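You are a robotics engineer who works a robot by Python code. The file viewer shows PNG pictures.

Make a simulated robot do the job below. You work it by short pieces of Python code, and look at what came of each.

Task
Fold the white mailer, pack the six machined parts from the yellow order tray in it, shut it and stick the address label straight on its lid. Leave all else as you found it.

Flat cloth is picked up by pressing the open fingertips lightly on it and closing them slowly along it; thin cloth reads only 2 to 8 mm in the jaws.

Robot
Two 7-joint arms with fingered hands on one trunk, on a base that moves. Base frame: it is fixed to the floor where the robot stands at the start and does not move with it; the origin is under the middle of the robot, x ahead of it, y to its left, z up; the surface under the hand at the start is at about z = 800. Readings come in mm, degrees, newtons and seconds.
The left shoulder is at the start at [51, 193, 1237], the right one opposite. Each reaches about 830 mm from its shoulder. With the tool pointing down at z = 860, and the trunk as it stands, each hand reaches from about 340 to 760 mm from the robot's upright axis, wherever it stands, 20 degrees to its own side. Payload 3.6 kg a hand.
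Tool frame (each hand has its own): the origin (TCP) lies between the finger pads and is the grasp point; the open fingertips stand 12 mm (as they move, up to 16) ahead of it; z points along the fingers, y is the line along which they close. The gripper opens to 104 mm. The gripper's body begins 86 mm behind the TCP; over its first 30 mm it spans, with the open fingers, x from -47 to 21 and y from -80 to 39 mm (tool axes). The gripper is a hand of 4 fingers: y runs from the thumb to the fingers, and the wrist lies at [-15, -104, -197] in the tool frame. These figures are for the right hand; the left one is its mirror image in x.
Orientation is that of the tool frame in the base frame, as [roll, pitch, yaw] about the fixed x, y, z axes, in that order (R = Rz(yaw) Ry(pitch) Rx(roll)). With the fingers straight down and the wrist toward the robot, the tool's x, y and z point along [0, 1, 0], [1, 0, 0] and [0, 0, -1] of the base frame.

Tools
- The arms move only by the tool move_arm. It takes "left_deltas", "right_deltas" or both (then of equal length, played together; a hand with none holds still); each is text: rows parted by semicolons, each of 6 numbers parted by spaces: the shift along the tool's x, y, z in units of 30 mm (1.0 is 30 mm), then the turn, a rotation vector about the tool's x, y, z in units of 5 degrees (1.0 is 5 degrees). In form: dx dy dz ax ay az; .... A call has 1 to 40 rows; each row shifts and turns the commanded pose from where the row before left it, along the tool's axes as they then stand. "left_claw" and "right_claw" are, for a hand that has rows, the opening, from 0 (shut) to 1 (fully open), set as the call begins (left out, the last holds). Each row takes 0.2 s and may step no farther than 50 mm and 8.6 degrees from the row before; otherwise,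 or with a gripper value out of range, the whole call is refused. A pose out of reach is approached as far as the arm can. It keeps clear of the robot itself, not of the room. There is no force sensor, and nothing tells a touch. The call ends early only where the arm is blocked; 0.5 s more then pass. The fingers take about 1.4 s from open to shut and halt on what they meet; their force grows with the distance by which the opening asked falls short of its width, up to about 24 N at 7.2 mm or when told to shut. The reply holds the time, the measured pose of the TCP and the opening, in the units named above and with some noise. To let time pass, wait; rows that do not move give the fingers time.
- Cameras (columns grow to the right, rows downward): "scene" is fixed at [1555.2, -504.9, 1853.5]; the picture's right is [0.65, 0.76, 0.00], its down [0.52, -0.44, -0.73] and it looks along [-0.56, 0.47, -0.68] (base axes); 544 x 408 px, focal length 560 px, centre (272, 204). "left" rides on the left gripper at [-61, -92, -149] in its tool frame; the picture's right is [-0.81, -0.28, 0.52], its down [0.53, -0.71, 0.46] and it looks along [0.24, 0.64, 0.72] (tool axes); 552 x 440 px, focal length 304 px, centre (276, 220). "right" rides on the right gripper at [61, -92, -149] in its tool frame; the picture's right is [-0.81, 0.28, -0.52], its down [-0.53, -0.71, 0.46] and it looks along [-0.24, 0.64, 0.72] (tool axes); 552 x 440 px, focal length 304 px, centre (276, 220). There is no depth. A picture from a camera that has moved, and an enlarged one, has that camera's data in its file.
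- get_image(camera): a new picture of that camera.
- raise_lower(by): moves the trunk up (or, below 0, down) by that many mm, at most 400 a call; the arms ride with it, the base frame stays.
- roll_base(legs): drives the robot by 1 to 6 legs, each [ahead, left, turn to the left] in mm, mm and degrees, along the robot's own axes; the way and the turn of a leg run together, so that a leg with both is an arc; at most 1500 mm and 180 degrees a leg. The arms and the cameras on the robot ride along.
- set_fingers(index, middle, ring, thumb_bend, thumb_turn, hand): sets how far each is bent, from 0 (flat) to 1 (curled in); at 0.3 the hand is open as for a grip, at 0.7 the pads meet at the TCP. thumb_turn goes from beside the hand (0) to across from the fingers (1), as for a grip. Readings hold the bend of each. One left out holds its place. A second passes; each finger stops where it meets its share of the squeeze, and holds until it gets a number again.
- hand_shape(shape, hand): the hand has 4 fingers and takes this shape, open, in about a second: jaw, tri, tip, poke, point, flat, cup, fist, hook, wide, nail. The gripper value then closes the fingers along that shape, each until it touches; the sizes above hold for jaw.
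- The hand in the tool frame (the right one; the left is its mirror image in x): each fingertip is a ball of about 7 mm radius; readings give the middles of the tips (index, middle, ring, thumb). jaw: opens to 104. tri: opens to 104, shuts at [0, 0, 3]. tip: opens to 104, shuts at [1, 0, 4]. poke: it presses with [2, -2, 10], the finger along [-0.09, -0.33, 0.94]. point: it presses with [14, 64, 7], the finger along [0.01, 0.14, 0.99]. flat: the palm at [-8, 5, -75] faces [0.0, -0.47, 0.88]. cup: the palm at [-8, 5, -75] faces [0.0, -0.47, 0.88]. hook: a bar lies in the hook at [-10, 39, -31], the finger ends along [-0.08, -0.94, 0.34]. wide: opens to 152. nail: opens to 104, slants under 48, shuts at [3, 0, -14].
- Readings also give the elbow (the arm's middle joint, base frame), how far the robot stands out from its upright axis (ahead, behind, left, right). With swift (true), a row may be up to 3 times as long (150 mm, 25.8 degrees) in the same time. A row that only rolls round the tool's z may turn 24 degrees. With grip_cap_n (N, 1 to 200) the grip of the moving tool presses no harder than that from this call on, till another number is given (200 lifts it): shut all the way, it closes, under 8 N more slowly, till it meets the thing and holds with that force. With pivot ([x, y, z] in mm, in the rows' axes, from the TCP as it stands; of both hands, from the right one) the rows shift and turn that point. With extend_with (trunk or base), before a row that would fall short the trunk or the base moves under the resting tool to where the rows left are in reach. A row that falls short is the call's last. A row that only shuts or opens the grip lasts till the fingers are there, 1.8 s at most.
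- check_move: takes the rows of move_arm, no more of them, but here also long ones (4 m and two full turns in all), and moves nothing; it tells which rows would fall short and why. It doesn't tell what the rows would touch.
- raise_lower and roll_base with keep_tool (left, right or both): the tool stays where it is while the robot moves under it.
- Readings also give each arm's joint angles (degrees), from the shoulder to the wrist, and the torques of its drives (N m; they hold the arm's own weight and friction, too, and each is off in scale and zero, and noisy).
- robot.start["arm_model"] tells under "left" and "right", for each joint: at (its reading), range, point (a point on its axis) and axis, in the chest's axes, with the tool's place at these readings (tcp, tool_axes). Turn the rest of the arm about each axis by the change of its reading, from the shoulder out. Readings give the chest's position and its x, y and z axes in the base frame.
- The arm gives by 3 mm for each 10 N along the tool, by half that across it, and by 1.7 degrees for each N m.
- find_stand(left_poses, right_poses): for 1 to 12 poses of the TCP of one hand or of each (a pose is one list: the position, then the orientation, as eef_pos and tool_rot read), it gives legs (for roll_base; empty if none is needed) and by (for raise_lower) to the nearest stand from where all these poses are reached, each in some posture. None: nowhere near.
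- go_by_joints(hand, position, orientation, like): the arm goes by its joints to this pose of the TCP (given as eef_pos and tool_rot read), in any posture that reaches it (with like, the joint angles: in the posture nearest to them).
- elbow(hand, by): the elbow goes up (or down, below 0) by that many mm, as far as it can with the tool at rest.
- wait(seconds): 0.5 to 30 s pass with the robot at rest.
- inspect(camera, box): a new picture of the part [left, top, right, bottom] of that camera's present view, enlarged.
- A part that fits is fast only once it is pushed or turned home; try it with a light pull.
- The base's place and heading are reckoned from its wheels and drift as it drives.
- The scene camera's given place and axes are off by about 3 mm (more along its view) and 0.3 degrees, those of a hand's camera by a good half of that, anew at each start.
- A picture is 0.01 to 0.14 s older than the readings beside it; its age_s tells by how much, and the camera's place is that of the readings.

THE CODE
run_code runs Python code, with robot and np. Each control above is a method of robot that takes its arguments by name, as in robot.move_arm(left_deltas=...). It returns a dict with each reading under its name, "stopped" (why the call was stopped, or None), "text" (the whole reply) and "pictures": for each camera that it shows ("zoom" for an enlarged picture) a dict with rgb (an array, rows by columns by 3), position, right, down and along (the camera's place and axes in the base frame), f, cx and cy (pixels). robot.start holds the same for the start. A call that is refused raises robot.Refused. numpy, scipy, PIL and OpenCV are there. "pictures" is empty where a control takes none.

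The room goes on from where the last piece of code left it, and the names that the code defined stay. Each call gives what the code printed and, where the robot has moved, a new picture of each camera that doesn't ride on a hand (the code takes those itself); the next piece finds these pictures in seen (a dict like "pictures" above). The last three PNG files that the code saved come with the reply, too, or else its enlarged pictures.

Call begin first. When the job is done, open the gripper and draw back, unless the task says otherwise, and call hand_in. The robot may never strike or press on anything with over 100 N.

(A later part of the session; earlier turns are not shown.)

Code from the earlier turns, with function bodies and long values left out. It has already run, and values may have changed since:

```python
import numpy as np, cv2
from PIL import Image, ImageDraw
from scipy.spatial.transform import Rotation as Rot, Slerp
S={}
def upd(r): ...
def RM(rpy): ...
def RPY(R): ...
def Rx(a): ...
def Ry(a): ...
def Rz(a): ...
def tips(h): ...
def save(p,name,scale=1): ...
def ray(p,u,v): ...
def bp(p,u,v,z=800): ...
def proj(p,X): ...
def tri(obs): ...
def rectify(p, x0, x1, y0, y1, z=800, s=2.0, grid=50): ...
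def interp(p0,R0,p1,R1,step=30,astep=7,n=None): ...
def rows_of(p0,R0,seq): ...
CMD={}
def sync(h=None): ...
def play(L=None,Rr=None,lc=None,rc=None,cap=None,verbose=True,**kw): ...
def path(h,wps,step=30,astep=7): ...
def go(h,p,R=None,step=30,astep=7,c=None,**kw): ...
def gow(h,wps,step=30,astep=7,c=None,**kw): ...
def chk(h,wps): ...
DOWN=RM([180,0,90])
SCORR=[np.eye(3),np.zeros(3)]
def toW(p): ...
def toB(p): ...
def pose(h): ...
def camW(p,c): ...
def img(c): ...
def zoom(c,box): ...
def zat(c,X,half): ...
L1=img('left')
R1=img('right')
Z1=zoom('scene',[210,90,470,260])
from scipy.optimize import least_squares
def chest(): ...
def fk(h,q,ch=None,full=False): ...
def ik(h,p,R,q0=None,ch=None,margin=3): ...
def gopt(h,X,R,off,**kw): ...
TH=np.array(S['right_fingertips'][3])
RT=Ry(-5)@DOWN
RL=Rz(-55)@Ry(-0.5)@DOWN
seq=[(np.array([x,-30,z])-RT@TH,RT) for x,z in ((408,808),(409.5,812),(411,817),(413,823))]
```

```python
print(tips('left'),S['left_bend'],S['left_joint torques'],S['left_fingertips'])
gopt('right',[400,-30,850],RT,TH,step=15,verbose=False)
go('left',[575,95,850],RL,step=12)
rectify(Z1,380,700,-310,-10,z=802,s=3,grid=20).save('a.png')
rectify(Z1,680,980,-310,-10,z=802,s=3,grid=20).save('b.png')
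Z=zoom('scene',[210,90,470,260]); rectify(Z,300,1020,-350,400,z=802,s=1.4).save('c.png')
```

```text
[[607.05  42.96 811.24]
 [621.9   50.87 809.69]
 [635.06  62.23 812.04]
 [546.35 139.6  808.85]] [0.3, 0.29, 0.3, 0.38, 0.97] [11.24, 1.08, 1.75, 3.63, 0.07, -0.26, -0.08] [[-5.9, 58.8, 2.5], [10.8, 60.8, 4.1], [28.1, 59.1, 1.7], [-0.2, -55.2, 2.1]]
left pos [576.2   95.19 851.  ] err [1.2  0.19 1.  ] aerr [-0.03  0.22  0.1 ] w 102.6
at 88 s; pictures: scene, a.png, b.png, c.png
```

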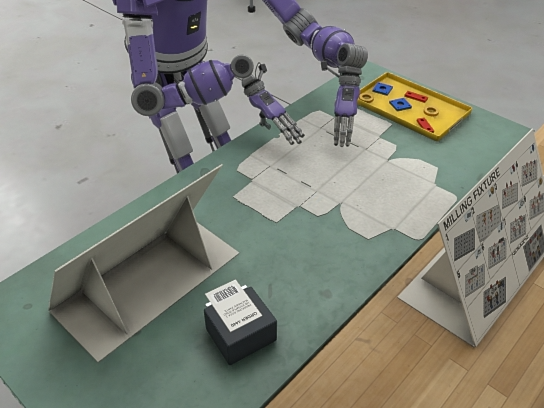

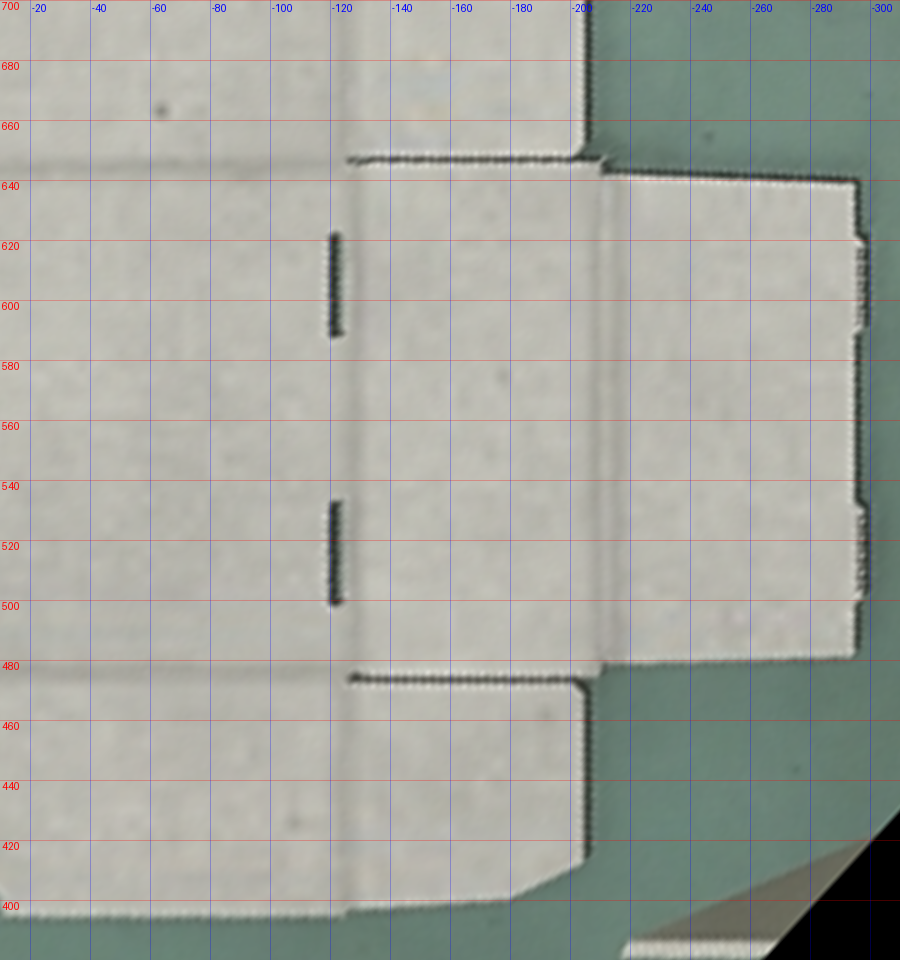

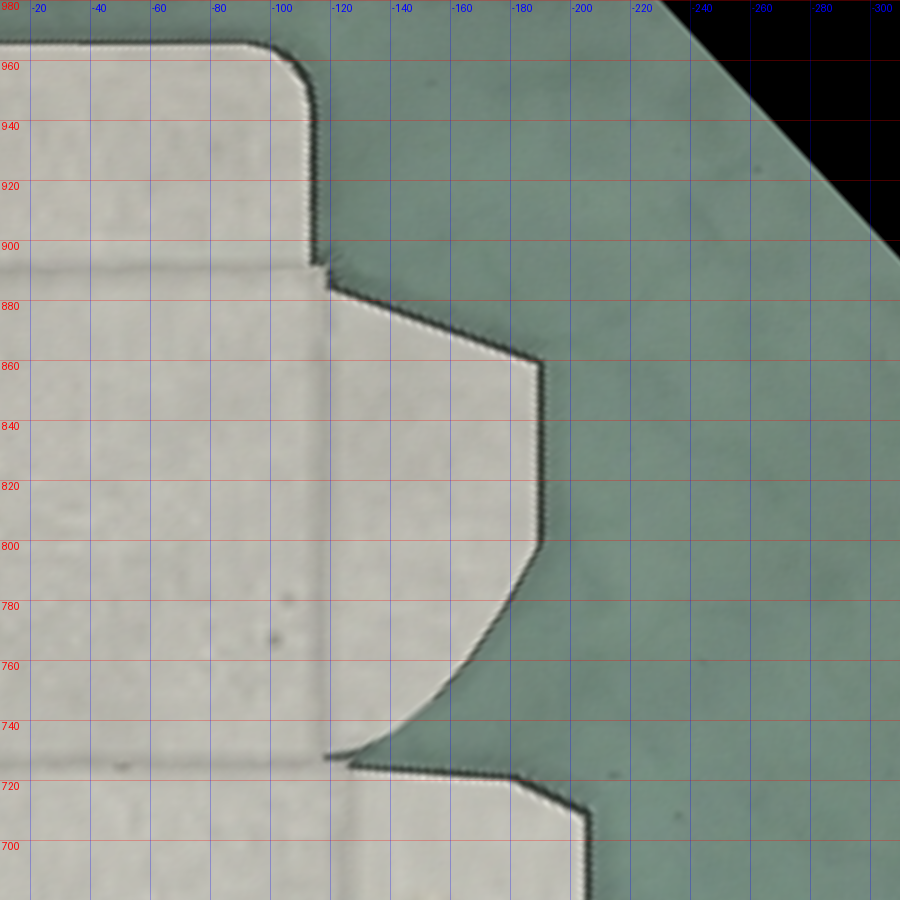

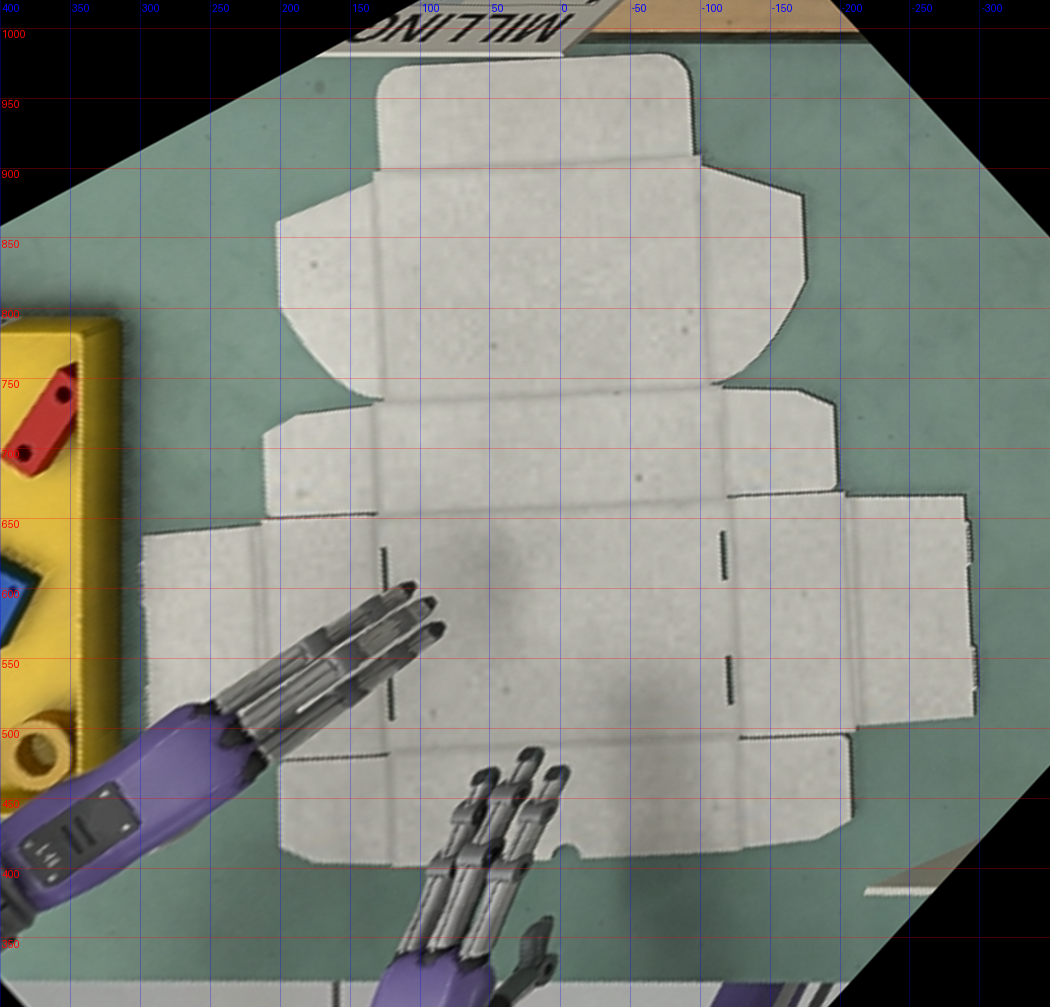

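```python
lib5 = r'''
def mir(P): return [(a,-b) for a,b in P]
def miu(P): return [(-a,b) for a,b in P]
_ear=[(87.5,124.5),(163.5,124.5),(160.5,180),(148,204),(91,204),(87.5,200)]
_wing=[(167,115),(168,125),(175,139),(186,153),(200,166),(218,178),(239,188.5),(298,188.5),(323,117),(323,115)]
_out=[(-85.5,127),(85.5,127),(85.5,208),(-85.5,208)]
_str=[(-82,208),(82,208),(81.5,215),(-81.5,215)]
_inn=[(-81.5,215),(81.5,215),(79,294.5),(60,294.5),(59,298),(30,298),(29,294.5),(-29,294.5),(-30,298),(-59,298),(-60,294.5),(-79,294.5)]
# name: parent, hinge point, axis, outline
PAN={'base':(None,None,None,[(-85,-127),(85,-127),(85,127),(-85,127)]),
 'F':('base',(-85,0),(0,1,0),[(-85,-124.5),(-85,124.5),(-166.5,124.5),(-166.5,10),(-159,7),(-156,0),(-159,-7),(-166.5,-10),(-166.5,-124.5)]),
 'B':('base',(85,0),(0,-1,0),[(85,-124.5),(85,124.5),(165,124.5),(165,-124.5)]),
 'FL':('F',(0,124.5),(1,0,0),miu(_ear)),'FR':('F',(0,-124.5),(-1,0,0),mir(miu(_ear))),
 'BL':('B',(0,124.5),(1,0,0),_ear),'BR':('B',(0,-124.5),(-1,0,0),mir(_ear)),
 'L':('base',(0,127),(1,0,0),_out),'R':('base',(0,-127),(-1,0,0),mir(_out)),
 'L1':('L',(0,208),(1,0,0),_str),'R1':('R',(0,-208),(-1,0,0),mir(_str)),
 'L2':('L1',(0,215),(1,0,0),_inn),'R2':('R1',(0,-215),(-1,0,0),mir(_inn)),
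 'D':('B',(165,0),(0,-1,0),[(165,-115),(165,115),(330,116),(330,-116)]),
 'WL':('D',(0,115),(1,0,0),_wing),'WR':('D',(0,-115),(-1,0,0),mir(_wing)),
 'T':('D',(330,0),(0,-1,0),[(330,-112),(330,112),(383,112),(394,109),(401.5,101),(404.5,90),(404.5,-90),(401.5,-101),(394,-109),(383,-112)])}
SLOTS=[[(a*28,b*118.5),(a*61.5,b*118.5),(a*61.5,b*122.7),(a*28,b*122.7)] for a in(1,-1) for b in(1,-1)]
M={k:0. for k in PAN if k!='base'}; M.update(x=563.,y=0.,z=801.5,yaw=0.,pitch=0.,roll=0.)
def frames(m):
    T={'base':(Rz(m['yaw'])@Ry(m['pitch'])@Rx(m['roll']),np.array([m['x'],m['y'],m['z']]))}
    for k,(par,hp,ax,_) in PAN.items():
        if par is None: continue
        Rp,tp=T[par]; P=np.array([*hp,0.]); Rk=Rot.from_rotvec(np.array(ax)*np.radians(m[k])).as_matrix()
        T[k]=(Rp@Rk,tp+Rp@(P-Rk@P))
    return T
def mp(k,u,v,w=0,m=None,**over):
    m=dict(M if m is None else m); m.update(over); R,t=frames(m)[k]; return R@np.array([u,v,w],float)+t
def bx(u,v,h=0):
    "point in the level box frame; h above the table"
    return np.array([M['x'],M['y'],800.])+Rz(M['yaw'])@np.array([u,v,h],float)
def BR(R): return Rz(M['yaw'])@R
def overlay(p,m=None,scale=2,extra=None):
    m=M if m is None else m
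    im=Image.fromarray(np.asarray(p['rgb']).astype(np.uint8)); im=im.resize((im.width*scale,im.height*scale),Image.LANCZOS)
    d=ImageDraw.Draw(im,'RGBA'); T=frames(m)
    def poly(k,P,col):
        R,t=T[k]; X=np.c_[np.array(P,float),np.zeros(len(P))]@R.T+t
        if ((X-p['position'])@p['along']).min()<15: return
        uv=proj(p,X)*scale; d.line([tuple(a) for a in uv]+[tuple(uv[0])],fill=col,width=1)
    for k in PAN: poly(k,PAN[k][3],(255,0,0,200))
    for s in SLOTS: poly('base',s,(0,0,255,200))
    for X in (extra if extra is not None else []):
        u,v=proj(p,np.array(X,float))*scale; d.ellipse([u-3,v-3,u+3,v+3],outline=(0,0,255))
    return im
def fitpts(obs,keys,m=None,apply=True):
    "obs: (pic,panel,u,v,px,py) with px in 2x pictures"
    m=dict(M if m is None else m)
    def f(x):
        mm=dict(m); mm.update(zip(keys,x)); T=frames(mm)
        return np.concatenate([proj(p,T[k][0]@np.array([u,v,0.])+T[k][1])*2-np.array([a,b]) for p,k,u,v,a,b in obs])
    s=least_squares(f,[m[k] for k in keys]); m.update(zip(keys,map(float,s.x)))
    print({k:round(m[k],1) for k in keys},'res',np.round(s.fun,0))
    if apply: M.update(m)
    return m
from scipy.ndimage import map_coordinates, gaussian_filter
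def _samples():
    out=[]
    for k,(par,hp,ax,P) in PAN.items():
        for Q in ([P] if k!='base' else []):
            for i in range(len(Q)):
                a=np.array(Q[i],float);b=np.array(Q[(i+1)%len(Q)],float); Ln=np.linalg.norm(b-a)
                if Ln<10: continue
                hinge=False
                for k2,(p2,h2,a2,_) in PAN.items():
                    if p2 is None or not(k2==k or p2==k): continue
                    j=0 if a2[1] else 1
                    if abs(a[j]-h2[j])<1.6 and abs(b[j]-h2[j])<1.6: hinge=True
                n=max(1,int(Ln/7))
                for s in (np.arange(n)+.5)/n: out.append((k,a+(b-a)*s,(b-a)/Ln,hinge))
    return out
SAMP=_samples()
def visible(p,X,T,own):
    from matplotlib.path import Path
    o=p['position']; vis=np.ones(len(X),bool)
    for k in PAN:
        R,t=T[k]; ol=R.T@(o-t); Xl=(X-t)@R
        den=Xl[:,2]-ol[2]; s=-ol[2]/np.where(abs(den)<1e-6,1e-6,den)
        H=ol+(Xl-ol)*s[:,None]; dist=np.linalg.norm(X-o,axis=1)
        cnt=np.array(PAN[k][3],np.float32)
        for i in np.where((s>0)&((1-s)*dist>6))[0]:
            if own[i]!=k and cv2.pointPolygonTest(cnt,(float(H[i,0]),float(H[i,1])),False)>0: vis[i]=False
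    return vis
def fitedge(pics,keys,rng=(10,6,3,3),panels=None,apply=True,thr=6):
    m=dict(M)
    sm=[s for s in SAMP if (panels is None or s[0] in panels) and not s[3]]
    own=[s[0] for s in sm]
    def pts(mm,off=0):
        T=frames(mm); return np.array([T[k][0]@np.r_[a+off*d,0]+T[k][1] for k,a,d,_ in sm]),T
    G=[gaussian_filter(np.asarray(p['rgb']).astype(float)[...,0],0.7) for p in pics]
    for rg in rng:
        X,T=pts(m); X2,_=pts(m,1.0); cons=[]
        for p,g in zip(pics,G):
            dep=(X-p['position'])@p['along']; uv=proj(p,X); tv=proj(p,X2)-uv; tv/=np.linalg.norm(tv,axis=1)[:,None]+1e-9; nv=np.c_[-tv[:,1],tv[:,0]]
            H,W=g.shape; ok=visible(p,X,T,own)&(dep>30)&(uv[:,0]>4)&(uv[:,0]<W-4)&(uv[:,1]>4)&(uv[:,1]<H-4)
            idx=[];tg=[];sc=[]
            for i in np.where(ok)[0]:
                ppm=p['f']/dep[i]; s=np.arange(-rg*ppm,rg*ppm+.1,.5)
                prof=np.mean([map_coordinates(g,[uv[i,1]+s*nv[i,1]+e*tv[i,1]-.5,uv[i,0]+s*nv[i,0]+e*tv[i,0]-.5],order=1,mode='nearest') for e in(-1.5,0,1.5)],0)
                if len(prof)<5: continue
                gr=np.abs(prof[2:]-prof[:-2]); j=np.argmax(gr)
                if gr[j]>thr and 0<j<len(gr)-1: idx.append(i); tg.append(uv[i]+s[j+1]*nv[i]); sc.append(ppm)
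            if idx: cons.append((p,np.array(idx),np.array(tg),nv[idx],np.array(sc)))
        x0=np.array([m[k] for k in keys])
        def f(x):
            mm=dict(m); mm.update(zip(keys,x)); X,_=pts(mm)
            return np.concatenate([((proj(p,X[idx])-tg)*nv).sum(1)/sc for p,idx,tg,nv,sc in cons]+[(x-x0)*0.03])
        s=least_squares(f,x0,loss='cauchy',f_scale=max(0.8,rg/5),max_nfev=15); m.update(zip(keys,map(float,s.x)))
    print({k:round(m[k],1) for k in keys},'n',len(s.fun),'med',round(float(np.median(abs(s.fun))),2))
    if apply: M.update(m)
    return m
'''.replace("    from matplotlib.path import Path\n","")
open('lib5.py','w').write(lib5); exec(lib5)
import time; t=time.time()
for p in (Z1,L1,R1):
    fitedge([p],['x','y','yaw'],apply=False)
fitedge([L1,R1],['x','y','yaw','z'],apply=False)
print(time.time()-t)
M.update(x=572,y=2,yaw=2.5); fitedge([Z],['x','y','yaw']); overlay(Z).save('a.png')
```

```text
{'x': 560.1, 'y': -0.2, 'yaw': -0.0} n 357 med 0.37
{'x': 563.0, 'y': -0.8, 'yaw': 0.2} n 164 med 0.31
{'x': 564.9, 'y': -0.7, 'yaw': 0.4} n 165 med 0.38
{'x': 564.2, 'y': -0.9, 'yaw': 0.4, 'z': 801.7} n 316 med 0.35
4.058369159698486
{'x': 572.5, 'y': 2.4, 'yaw': 2.7} n 327 med 0.5
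at 88 s; pictures: a.png
```

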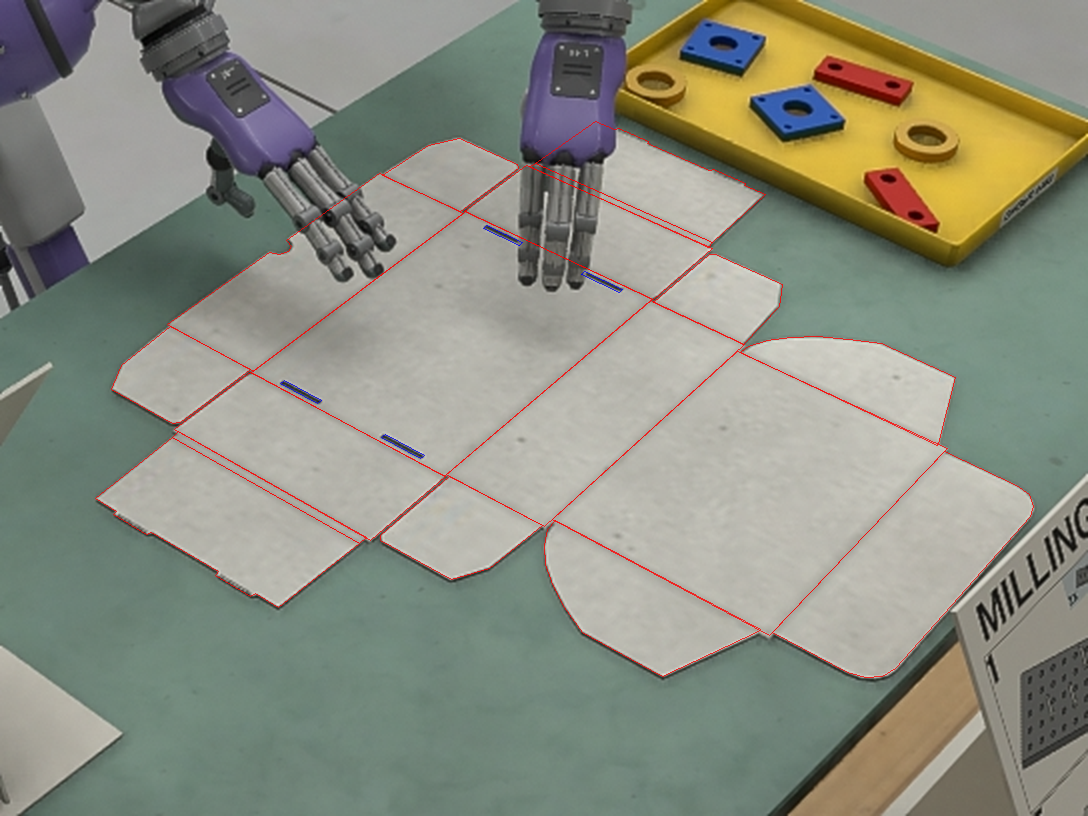

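```python
Rc=Rz(0.3); c0=np.array([560,0,0.]); pos0=toW([1555.2,-504.9,1853.5])
SCORR[0]=Rc; SCORR[1]=Rc@(pos0-c0)+c0+np.array([4,-0.7,0])-pos0
def SZ(): return zoom('scene',[170,50,430,245])
def settle(hands=('left','right'),tmax=5):
    for i in range(tmax):
        a=[np.array(S[h+'_fingertips']) for h in hands]
        upd(robot.wait(seconds=0.7))
        if max(np.abs(np.array(S[h+'_fingertips'])-x).max() for h,x in zip(hands,a))<0.6: break
def shape(h,s,**f):
    upd(robot.hand_shape(shape=s,hand=h)); settle([h])
    if f: upd(robot.set_fingers(hand=h,**f)); settle([h])
    print(h,s,S[h+'_bend'],S[h+'_fingertips'])
def go2(pl,Rl,pr,Rr_,step=30,astep=7,**kw):
    n=max(len(path('left',[(pl,Rl)],step,astep)),len(path('right',[(pr,Rr_)],step,astep)))
    Rl=CMD['left'][1] if Rl is None else Rl; Rr_=CMD['right'][1] if Rr_ is None else Rr_
    return play(L=interp(*CMD['left'],np.array(pl,float),Rl,n=n),Rr=interp(*CMD['right'],np.array(pr,float),Rr_,n=n),**kw)
sync()
go2([500,160,880],Rz(-15)@DOWN,[500,-160,880],Rz(15)@DOWN)
for h in('left','right'): shape(h,'flat',index=0.2,middle=0.12,ring=0.21)
for yaw in (0,20,40):
    R=Rz(yaw)@Ry(-15)@DOWN
    print(yaw,ik('right',np.array([290,-60,790.])-R@TH,R))
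Z=SZ(); fitedge([Z],['x','y','yaw']); overlay(Z).save('a.png')
```

```text
left pos [498.66 159.52 876.9 ] err [-1.34 -0.48 -3.1 ] aerr [-0.39 -0.31  0.  ] w 102.6
right pos [ 502.32 -159.41  880.3 ] err [2.32 0.59 0.3 ] aerr [0.02 0.32 0.5 ] w 113.8
left flat [0.2, 0.12, 0.21, 0.33, 0.11] [[-7.9, 72.7, -3.7], [12.1, 89.3, -4.7], [29.1, 72.2, -4.2], [-40.7, 57.1, -46.7]]
right flat [0.21, 0.12, 0.21, 0.33, 0.08] [[8.1, 71.7, -4.3], [-11.1, 89.5, -6.3], [-29.1, 72.3, -4.7], [41.3, 57.8, -46.7]]
0 (array([ 11.5 ,  29.49, -54.36, 123.61, -38.37, -69.22,  67.37]), 0.006260491725817638)
20 (array([  6.85,  32.81, -44.82, 125.12, -22.8 , -49.66,  45.52]), 0.007013388426834666)
40 (array([ 12.88,  40.55, -45.98, 123.9 ,   0.74, -37.82,  24.84]), 0.004101392082255834)
{'x': 576.5, 'y': 1.6, 'yaw': 3.0} n 290 med 0.47
at 101 s; pictures: scene, a.png
```

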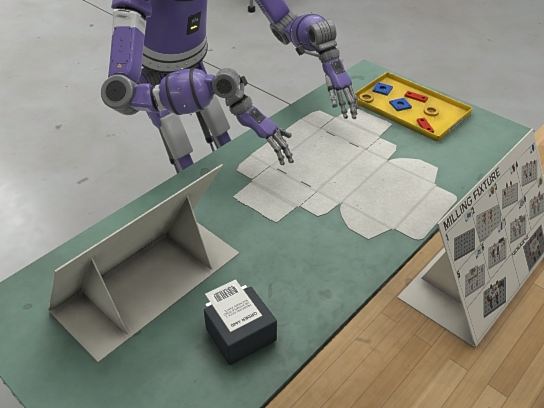

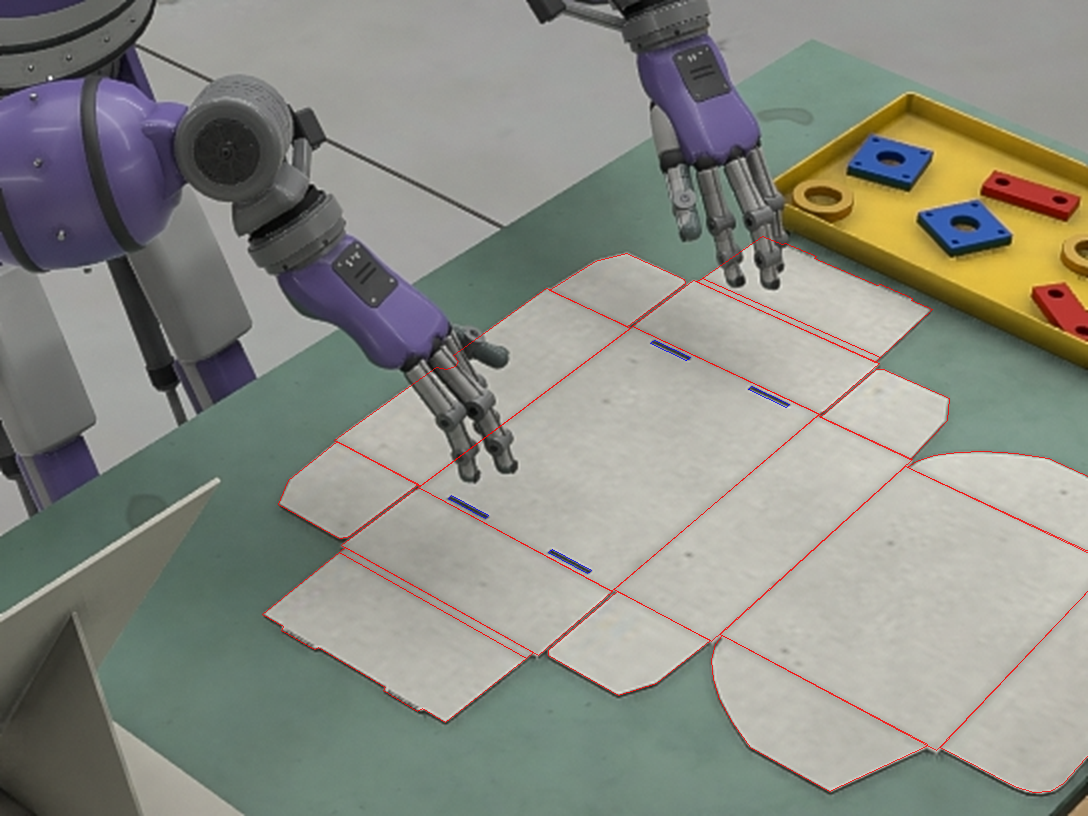

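```python
def padoff(h): 
    t=np.array(S[h+'_fingertips'][:3]); o=t.mean(0); o[2]=t[:,2].max(); return o
def drag(tx,ty,tyaw,step=12,hands=('left','right')):
    c0=np.array([M['x'],M['y'],0]); c1=np.array([tx,ty,0.]); dy=tyaw-M['yaw']
    n=max(2,int(np.ceil(max(np.linalg.norm(c1-c0)/step,abs(dy)/3))))
    sq={h:[(c0+(c1-c0)*k/n+Rz(dy*k/n)@(CMD[h][0]-c0),Rz(dy*k/n)@CMD[h][1]) for k in range(1,n+1)] for h in hands}
    play(L=sq.get('left'),Rr=sq.get('right')); M.update(x=tx,y=ty,yaw=tyaw)
sync()
Rl=BR(Rz(-15)@DOWN); Rr=BR(Rz(15)@DOWN); ol=padoff('left'); orr=padoff('right')
go2(bx(40,160,25)-Rl@ol,Rl,bx(40,-160,25)-Rr@orr,Rr); sync()
go2(bx(40,160,6)-Rl@ol,Rl,bx(40,-160,6)-Rr@orr,Rr,step=5)
print(tips('left'),tips('right'),S['left_joint torques'],S['right_joint torques'])
drag(445,-5,0)
print(tips('left'),tips('right'))
Z=SZ(); fitedge([Z],['x','y','yaw'],rng=(15,10,6,3)); overlay(Z).save('a.png')
```

```text
left pos [529.92 169.58 822.  ] err [0.59 0.72 0.7 ] aerr [0.33 0.13 0.29] w 41.5
right pos [ 546.46 -171.58  819.1 ] err [-1.02 -1.63 -1.6 ] aerr [-0.13  0.06 -0.21] w 41.8
left pos [528.78 169.32 803.7 ] err [-0.55  0.46  1.4 ] aerr [-0.2  -0.47 -0.41] w 41.5
right pos [ 547.67 -167.49  804.1 ] err [0.18 2.45 2.4 ] aerr [-0.07 -0.44  0.29] w 42.3
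[[599.62 145.77 809.36]
 [618.55 161.98 809.16]
 [606.3  182.18 809.59]
 [575.42 117.48 850.97]] [[ 613.95 -138.39  808.68]
 [ 636.08 -149.92  811.06]
 [ 625.41 -172.41  809.41]
 [ 589.22 -110.08  851.06]] [10.14, 3.06, 2.88, 5.9, -0.19, 0.6, 0.0] [9.22, 4.76, 4.24, 2.72, -0.24, 0.48, 0.16]
left pos [405.88 166.17 802.7 ] err [-0.84  1.69  0.4 ] aerr [ 0.01 -0.73 -0.3 ] w 42.0
right pos [ 405.71 -173.24  803.7 ] err [-1.34  1.57  2.  ] aerr [ 0.23 -0.46  0.1 ] w 42.3
[[474.63 140.3  807.57]
 [495.14 154.28 808.53]
 [483.33 175.55 808.39]
 [449.62 111.84 849.95]] [[ 473.91 -147.8   807.74]
 [ 494.94 -160.98  810.56]
 [ 482.81 -181.24  809.08]
 [ 450.38 -118.49  850.97]]
{'x': 450.1, 'y': -9.2, 'yaw': 4.2} n 76 med 0.64
at 106 s; pictures: scene, a.png
```

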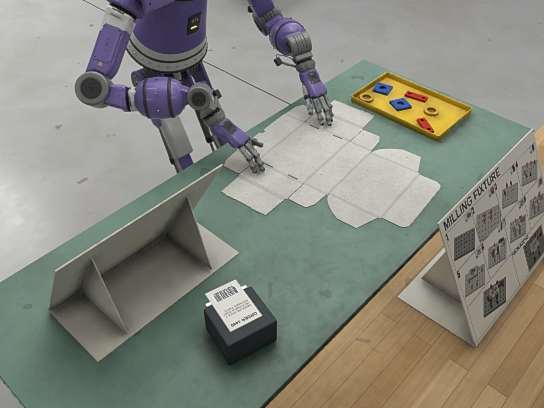

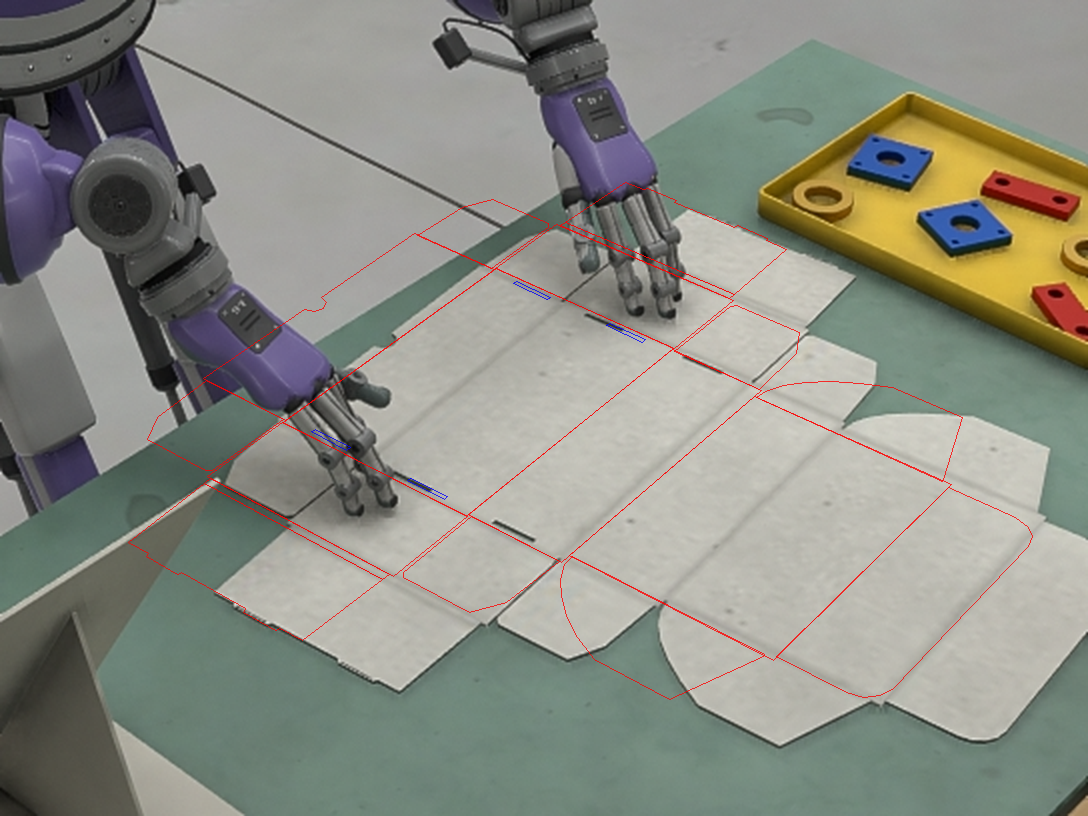

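```python
M.update(x=525,y=-5,yaw=2); fitedge([Z],['x','y','yaw'],rng=(15,10,6,3))
save(zat('scene',tips('right')[1],22),'b.png',2)
go2(CMD['left'][0]+[0,0,30],None,CMD['right'][0]+[0,0,30],None,step=10)
for h in('left','right'):
    upd(robot.set_fingers(hand=h,index=0.06,middle=0.0,ring=0.04))
settle(); print(S['left_fingertips'],S['right_fingertips'])
sync()
Rl=BR(Rz(-15)@DOWN); Rr=BR(Rz(15)@DOWN); ol=padoff('left'); orr=padoff('right')
go2(bx(50,160,25)-Rl@ol,Rl,bx(50,-160,25)-Rr@orr,Rr); sync()
go2(bx(50,160,7)-Rl@ol,Rl,bx(50,-160,7)-Rr@orr,Rr,step=5)
print(tips('left'),tips('right'),S['left_joint torques'],S['right_joint torques'])
x0=M['x']
drag(x0-40,-5,0.5,step=8)
print(tips('left'),tips('right'))
Z=SZ(); 
def fitsearch(Z,xs,keys=['x','y','yaw'],panels=None):
    g=np.asarray(Z['rgb']).astype(float); wh=(g[...,0]>150)&(abs(g[...,0]-g[...,2])<30)
    best=None
    for x in xs:
        m=dict(M);m['x']=x;T=frames(m); mask=np.zeros(wh.shape,np.uint8)
        for k in PAN:
            R,t=T[k];P=PAN[k][3];X=np.c_[np.array(P,float),np.zeros(len(P))]@R.T+t
            cv2.fillPoly(mask,[proj(Z,X).round().astype(np.int32)],1)
        sc=(wh&(mask>0)).sum()-0.5*((~wh)&(mask>0)).sum()
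        if best is None or sc>best[0]: best=(sc,x)
    M['x']=float(best[1]); fitedge([Z],keys,rng=(15,10,6,3),panels=panels)
fitsearch(Z,np.arange(x0-45,x0+5,4)); overlay(Z).save('a.png')
```

```text
{'x': 522.2, 'y': -3.0, 'yaw': 5.8} n 318 med 0.4
left pos [404.43 165.85 831.4 ] err [-2.29  1.37 -0.9 ] aerr [-0.01 -0.41 -0.4 ] w 41.6
right pos [ 406.59 -174.25  832.8 ] err [-0.45  0.56  1.1 ] aerr [0.19 0.05 0.2 ] w 42.7
[[-9.9, 90.1, -16.1], [10.7, 106.3, -19.3], [32.5, 94.2, -19.9], [-40.7, 57.1, -46.7]] [[10.3, 91.9, -19.5], [-11.4, 106.4, -20.1], [-32.5, 93.0, -19.3], [41.8, 56.7, -48.3]]
left pos [460.33 166.54 809.3 ] err [1.86 0.75 0.4 ] aerr [-0.17  0.23  0.24] w 39.0
right pos [ 494.24 -180.88  805.3 ] err [ 1.05  0.25 -0.4 ] aerr [-0.32 -0.01 -0.06] w 39.2
left pos [457.69 165.56 791.1 ] err [-0.78 -0.24  0.2 ] aerr [ 0.07 -0.21 -0.16] w 39.1
right pos [ 493.66 -179.9   788.5 ] err [0.46 1.23 0.8 ] aerr [ 0.52 -0.23 -0.16] w 39.2
[[544.75 140.77 809.  ]
 [564.24 158.73 810.79]
 [555.86 182.21 811.39]
 [507.2  116.02 837.93]] [[ 575.6  -137.39  808.72]
 [ 597.18 -153.32  809.26]
 [ 593.13 -176.96  809.63]
 [ 531.83 -121.26  837.49]] [7.72, 2.97, 2.74, 6.53, -0.11, 0.77, -0.01] [7.62, 5.67, 4.51, 2.58, -0.1, 0.7, 0.05]
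left pos [433.59 169.52 790.7 ] err [-0.61  0.58 -0.2 ] aerr [ 0.1  -0.03  0.  ] w 38.6
right pos [ 437.2  -178.51  790.3 ] err [0.21 1.2  2.6 ] aerr [ 0.28 -0.65 -0.  ] w 39.0
[[519.29 135.86 808.18]
 [539.18 153.23 810.02]
 [532.92 177.37 810.66]
 [478.66 115.74 837.33]] [[ 521.48 -145.32  808.92]
 [ 542.33 -160.71  810.88]
 [ 535.8  -183.89  809.79]
 [ 480.12 -123.32  839.36]]
{'x': 518.0, 'y': -3.6, 'yaw': 5.3} n 311 med 0.37
at 117 s; pictures: scene, b.png, a.png
```

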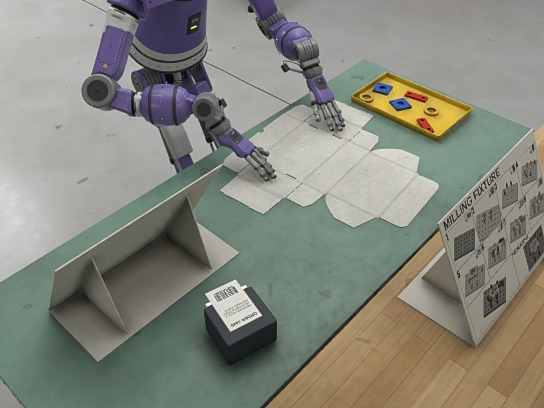

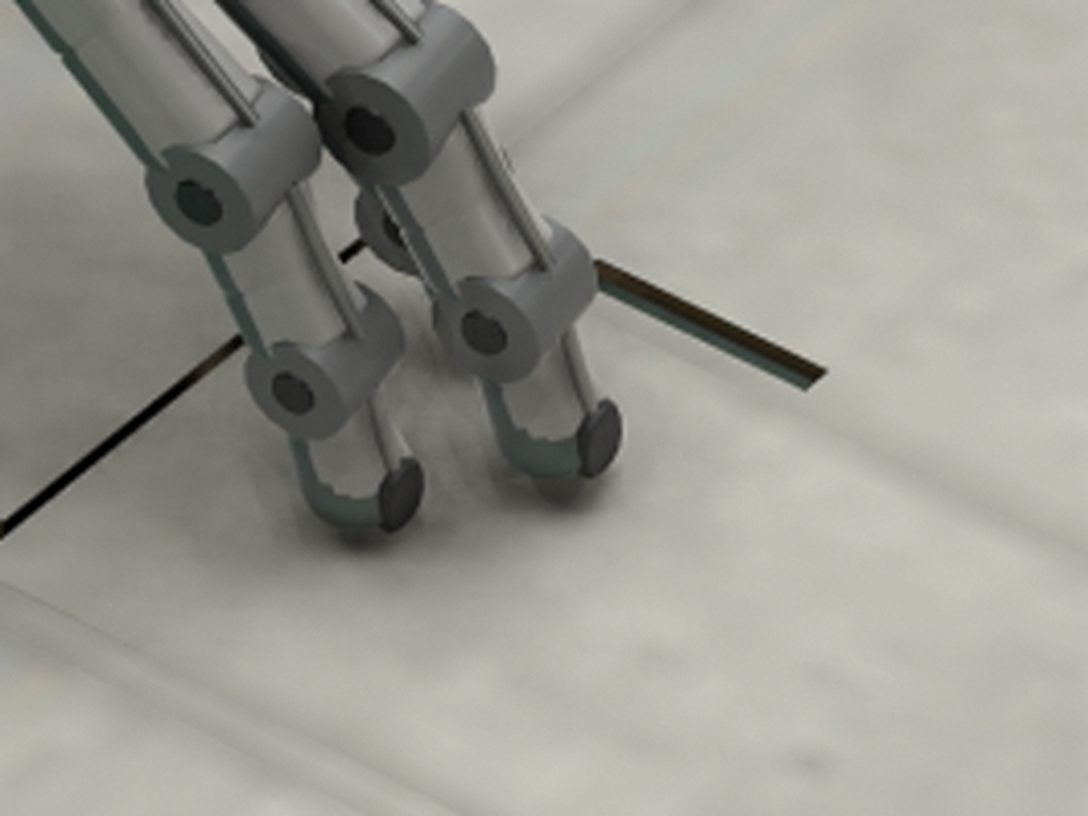

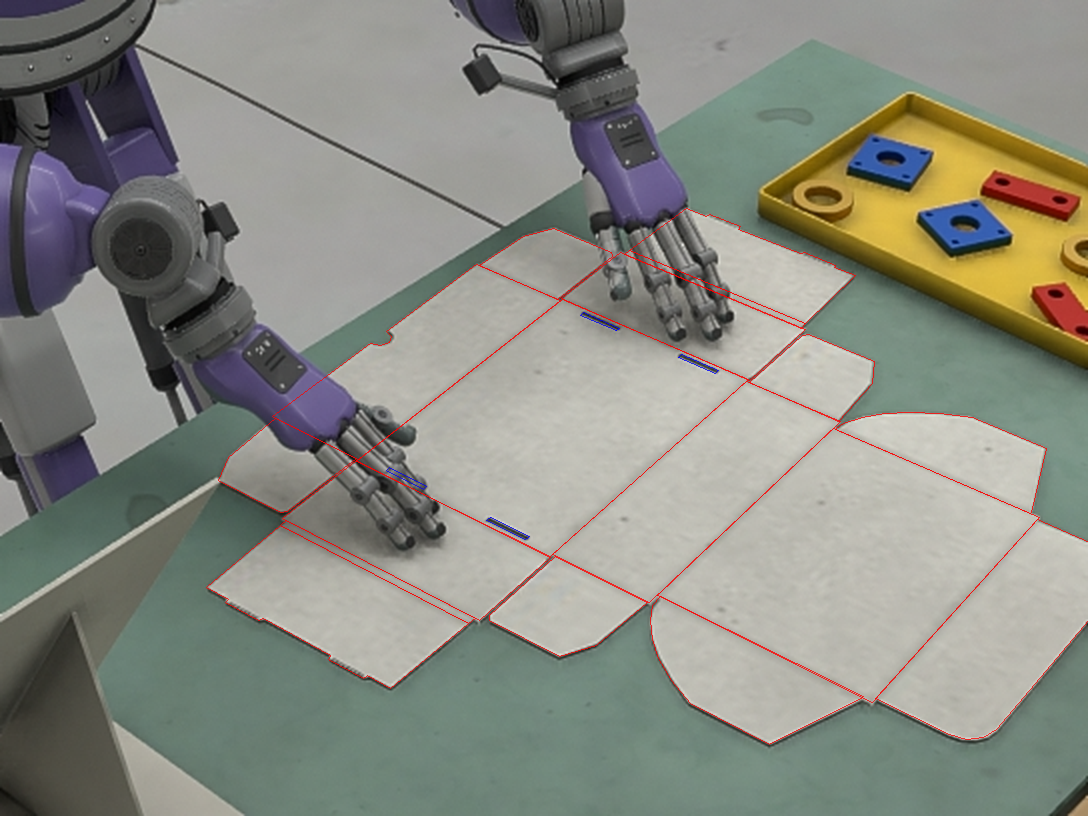

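```python
go2(CMD['left'][0]+[0,0,-5],None,CMD['right'][0]+[0,0,-5],None,step=2)
print(tips('left'),tips('right'),S['left_joint torques'],S['right_joint torques'])
x0=M['x']
drag(x0-40,-5,0.5,step=8)
print(tips('left'),tips('right'),S['left_joint torques'],S['right_joint torques'])
Z=SZ(); M['yaw']=3
fitsearch(Z,np.arange(x0-45,x0+5,4)); overlay(Z).save('a.png')
```

```text
left pos [434.   167.96 790.2 ] err [-0.2  -0.98  4.3 ] aerr [-0.25 -0.97 -0.1 ] w 39.0
right pos [ 436.09 -179.38  787.2 ] err [-0.91  0.33  4.5 ] aerr [ 0.59 -1.39  0.1 ] w 39.0
[[518.68 135.67 809.48]
 [538.97 151.88 812.45]
 [533.   175.76 811.74]
 [478.2  114.39 837.89]] [[ 520.17 -145.91  808.  ]
 [ 540.31 -160.96  810.13]
 [ 535.12 -185.14  810.05]
 [ 478.27 -124.39  837.11]] [5.08, 4.23, 2.07, 4.58, -0.17, -0.1, -0.03] [3.8, 6.66, 2.71, 1.83, 0.08, -0.53, 0.02]
left pos [410.29 173.39 787.1 ] err [ 1.34 -0.6   1.2 ] aerr [ 0.18 -0.7   0.1 ] w 37.2
right pos [ 384.36 -175.65  786.7 ] err [ 1.82 -1.98  4.  ] aerr [ 0.3  -1.57  0.  ] w 37.9
[[494.48 128.77 808.49]
 [514.72 148.61 809.8 ]
 [510.71 172.04 808.72]
 [450.26 116.03 834.11]] [[ 471.47 -147.08  809.35]
 [ 492.99 -166.01  812.24]
 [ 481.4  -188.76  808.7 ]
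 [ 430.96 -124.3   836.56]] [5.27, 4.69, 1.96, 5.78, 0.11, 0.2, -0.06] [1.13, 4.53, 0.8, 2.97, 0.89, -0.26, -0.04]
{'x': 499.8, 'y': -5.8, 'yaw': 3.1} n 331 med 0.42
at 120 s; pictures: scene, a.png
```

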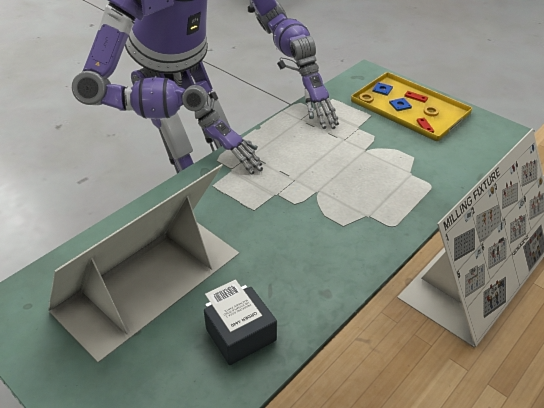

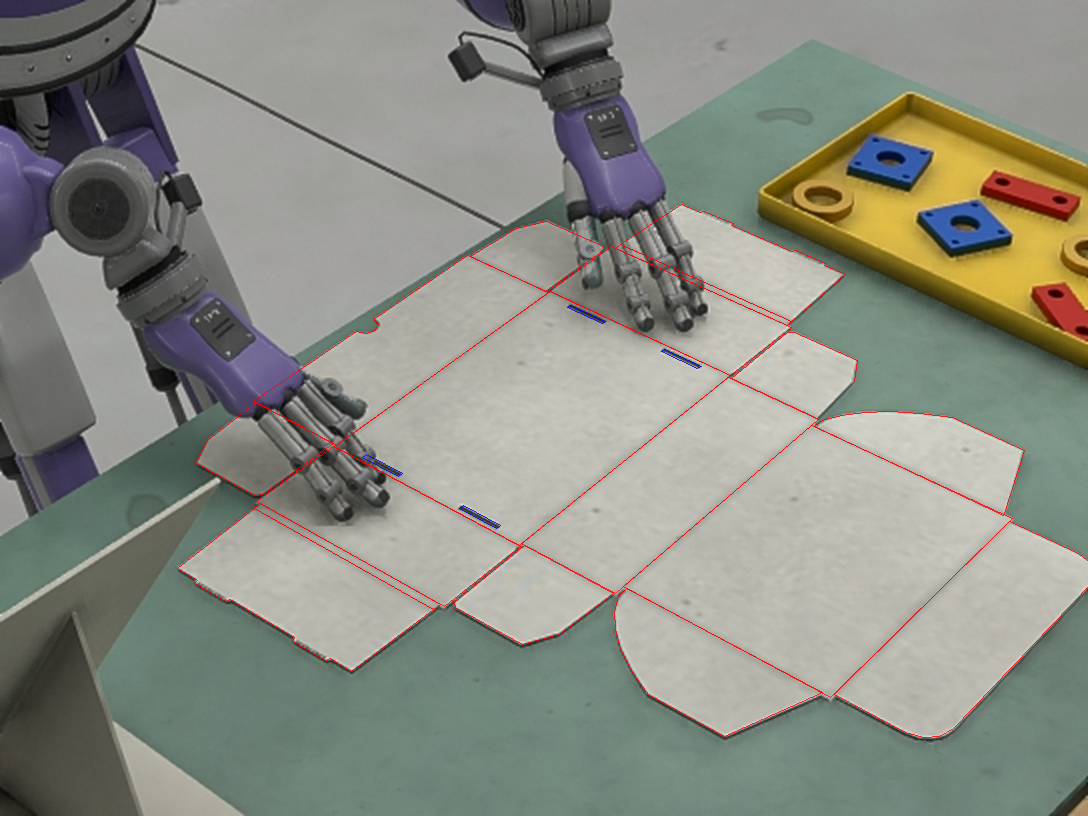

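```python
def stroke(dx,dy=0,dyaw=0,u=130,v=110,depth=3):
    go2(CMD['left'][0]+[0,0,30],None,CMD['right'][0]+[0,0,30],None,step=10,verbose=False); sync()
    Rl=BR(Rz(-15)@DOWN); Rr=BR(Rz(15)@DOWN); ol=padoff('left'); orr=padoff('right')
    go2(bx(u,v,25)-Rl@ol,Rl,bx(u,-v,25)-Rr@orr,Rr,verbose=False); sync()
    go2(bx(u,v,depth)-Rl@ol,Rl,bx(u,-v,depth)-Rr@orr,Rr,step=5)
    x0,y0,a0=M['x'],M['y'],M['yaw']
    drag(x0+dx,y0+dy,a0+dyaw,step=12)
    M.update(y=y0+dy/2,yaw=a0+dyaw/2)
    Z=SZ(); fitsearch(Z,np.arange(min(x0,x0+dx)-5,max(x0,x0+dx)+5,4)); overlay(Z).save('a.png')
stroke(-115,0,-6,u=125,v=150)
```

```text
left pos [521.78 159.9  786.6 ] err [ 2.3  -0.63  2.2 ] aerr [-0.35 -1.15 -0.13] w 38.9
right pos [ 538.23 -168.05  788.4 ] err [0.56 0.39 2.4 ] aerr [-0.07 -0.76 -0.03] w 39.1
left pos [422.61 158.07 786.4 ] err [0.86 0.5  2.  ] aerr [ 0.04 -0.85  0.07] w 39.5
right pos [ 407.23 -170.7   788.4 ] err [1.77 0.8  2.4 ] aerr [-0.18 -1.06 -0.03] w 40.4
{'x': 403.2, 'y': -14.0, 'yaw': -0.1} n 284 med 0.37
at 127 s; pictures: scene, a.png
```

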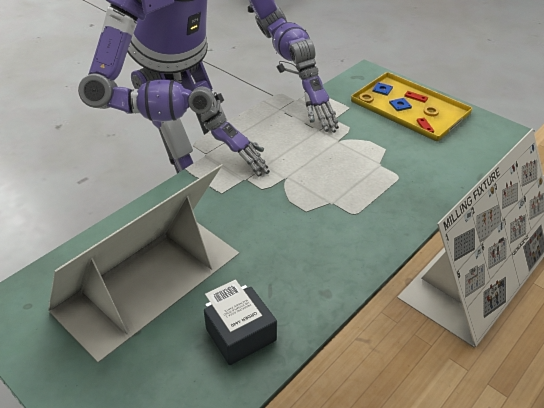

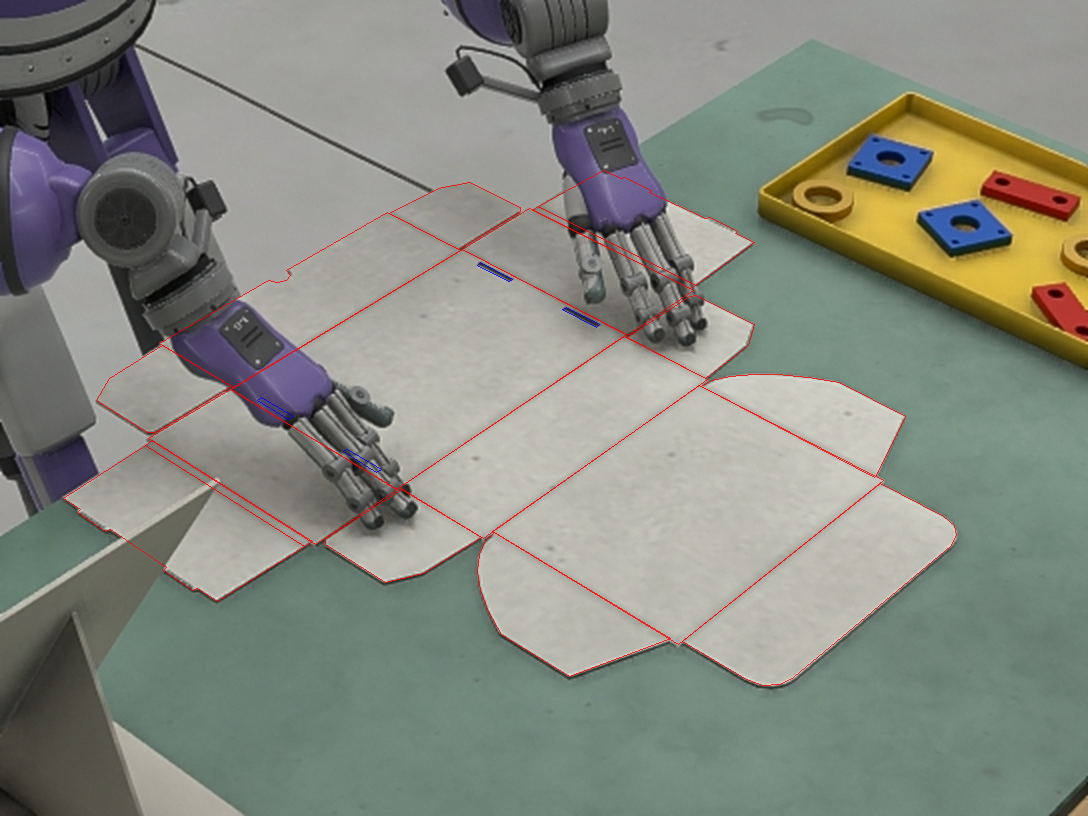

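```python
x0=M['x']; drag(x0-24,-10,0,step=12)
go2(CMD['left'][0]+[0,30,70],None,CMD['right'][0]+[0,-30,70],None,step=15,verbose=False)
r=upd(robot.roll_base(legs=[[-120,-10,0]])); sync(); print(S['robot x, y, heading'],toW(list(S['robot x, y, heading'][:2])+[0]),pose('left')[0],pose('right')[0])
def SZ(): return zoom('scene',[140,35,400,230])
Z=SZ(); fitsearch(Z,np.arange(x0-30,x0+5,4)); overlay(Z).save('a.png')
Lp=img('left');Rp=img('right')
fitedge([Lp],['x','y','yaw'],apply=False);fitedge([Rp],['x','y','yaw'],apply=False)
overlay(Lp).save('l.png');overlay(Rp).save('r.png')
```

```text
left pos [399.32 163.65 786.6 ] err [1.96 2.   2.2 ] aerr [-0.09 -0.6  -0.17] w 39.5
right pos [ 383.65 -169.12  788.1 ] err [ 1.83 -1.66  2.1 ] aerr [ 0.03 -0.61 -0.36] w 40.7
[-50.0, 366.0, 7.0] [-117.98   -6.57    0.  ] [279.92 181.64 856.3 ] [ 260.75 -210.04  856.  ]
{'x': 388.5, 'y': -10.9, 'yaw': 0.9} n 332 med 0.43
{'x': 389.5, 'y': -11.2, 'yaw': 0.9} n 143 med 0.45
{'x': 390.0, 'y': -12.3, 'yaw': 1.1} n 149 med 0.56
at 131 s; pictures: scene, a.png, l.png, r.png
```

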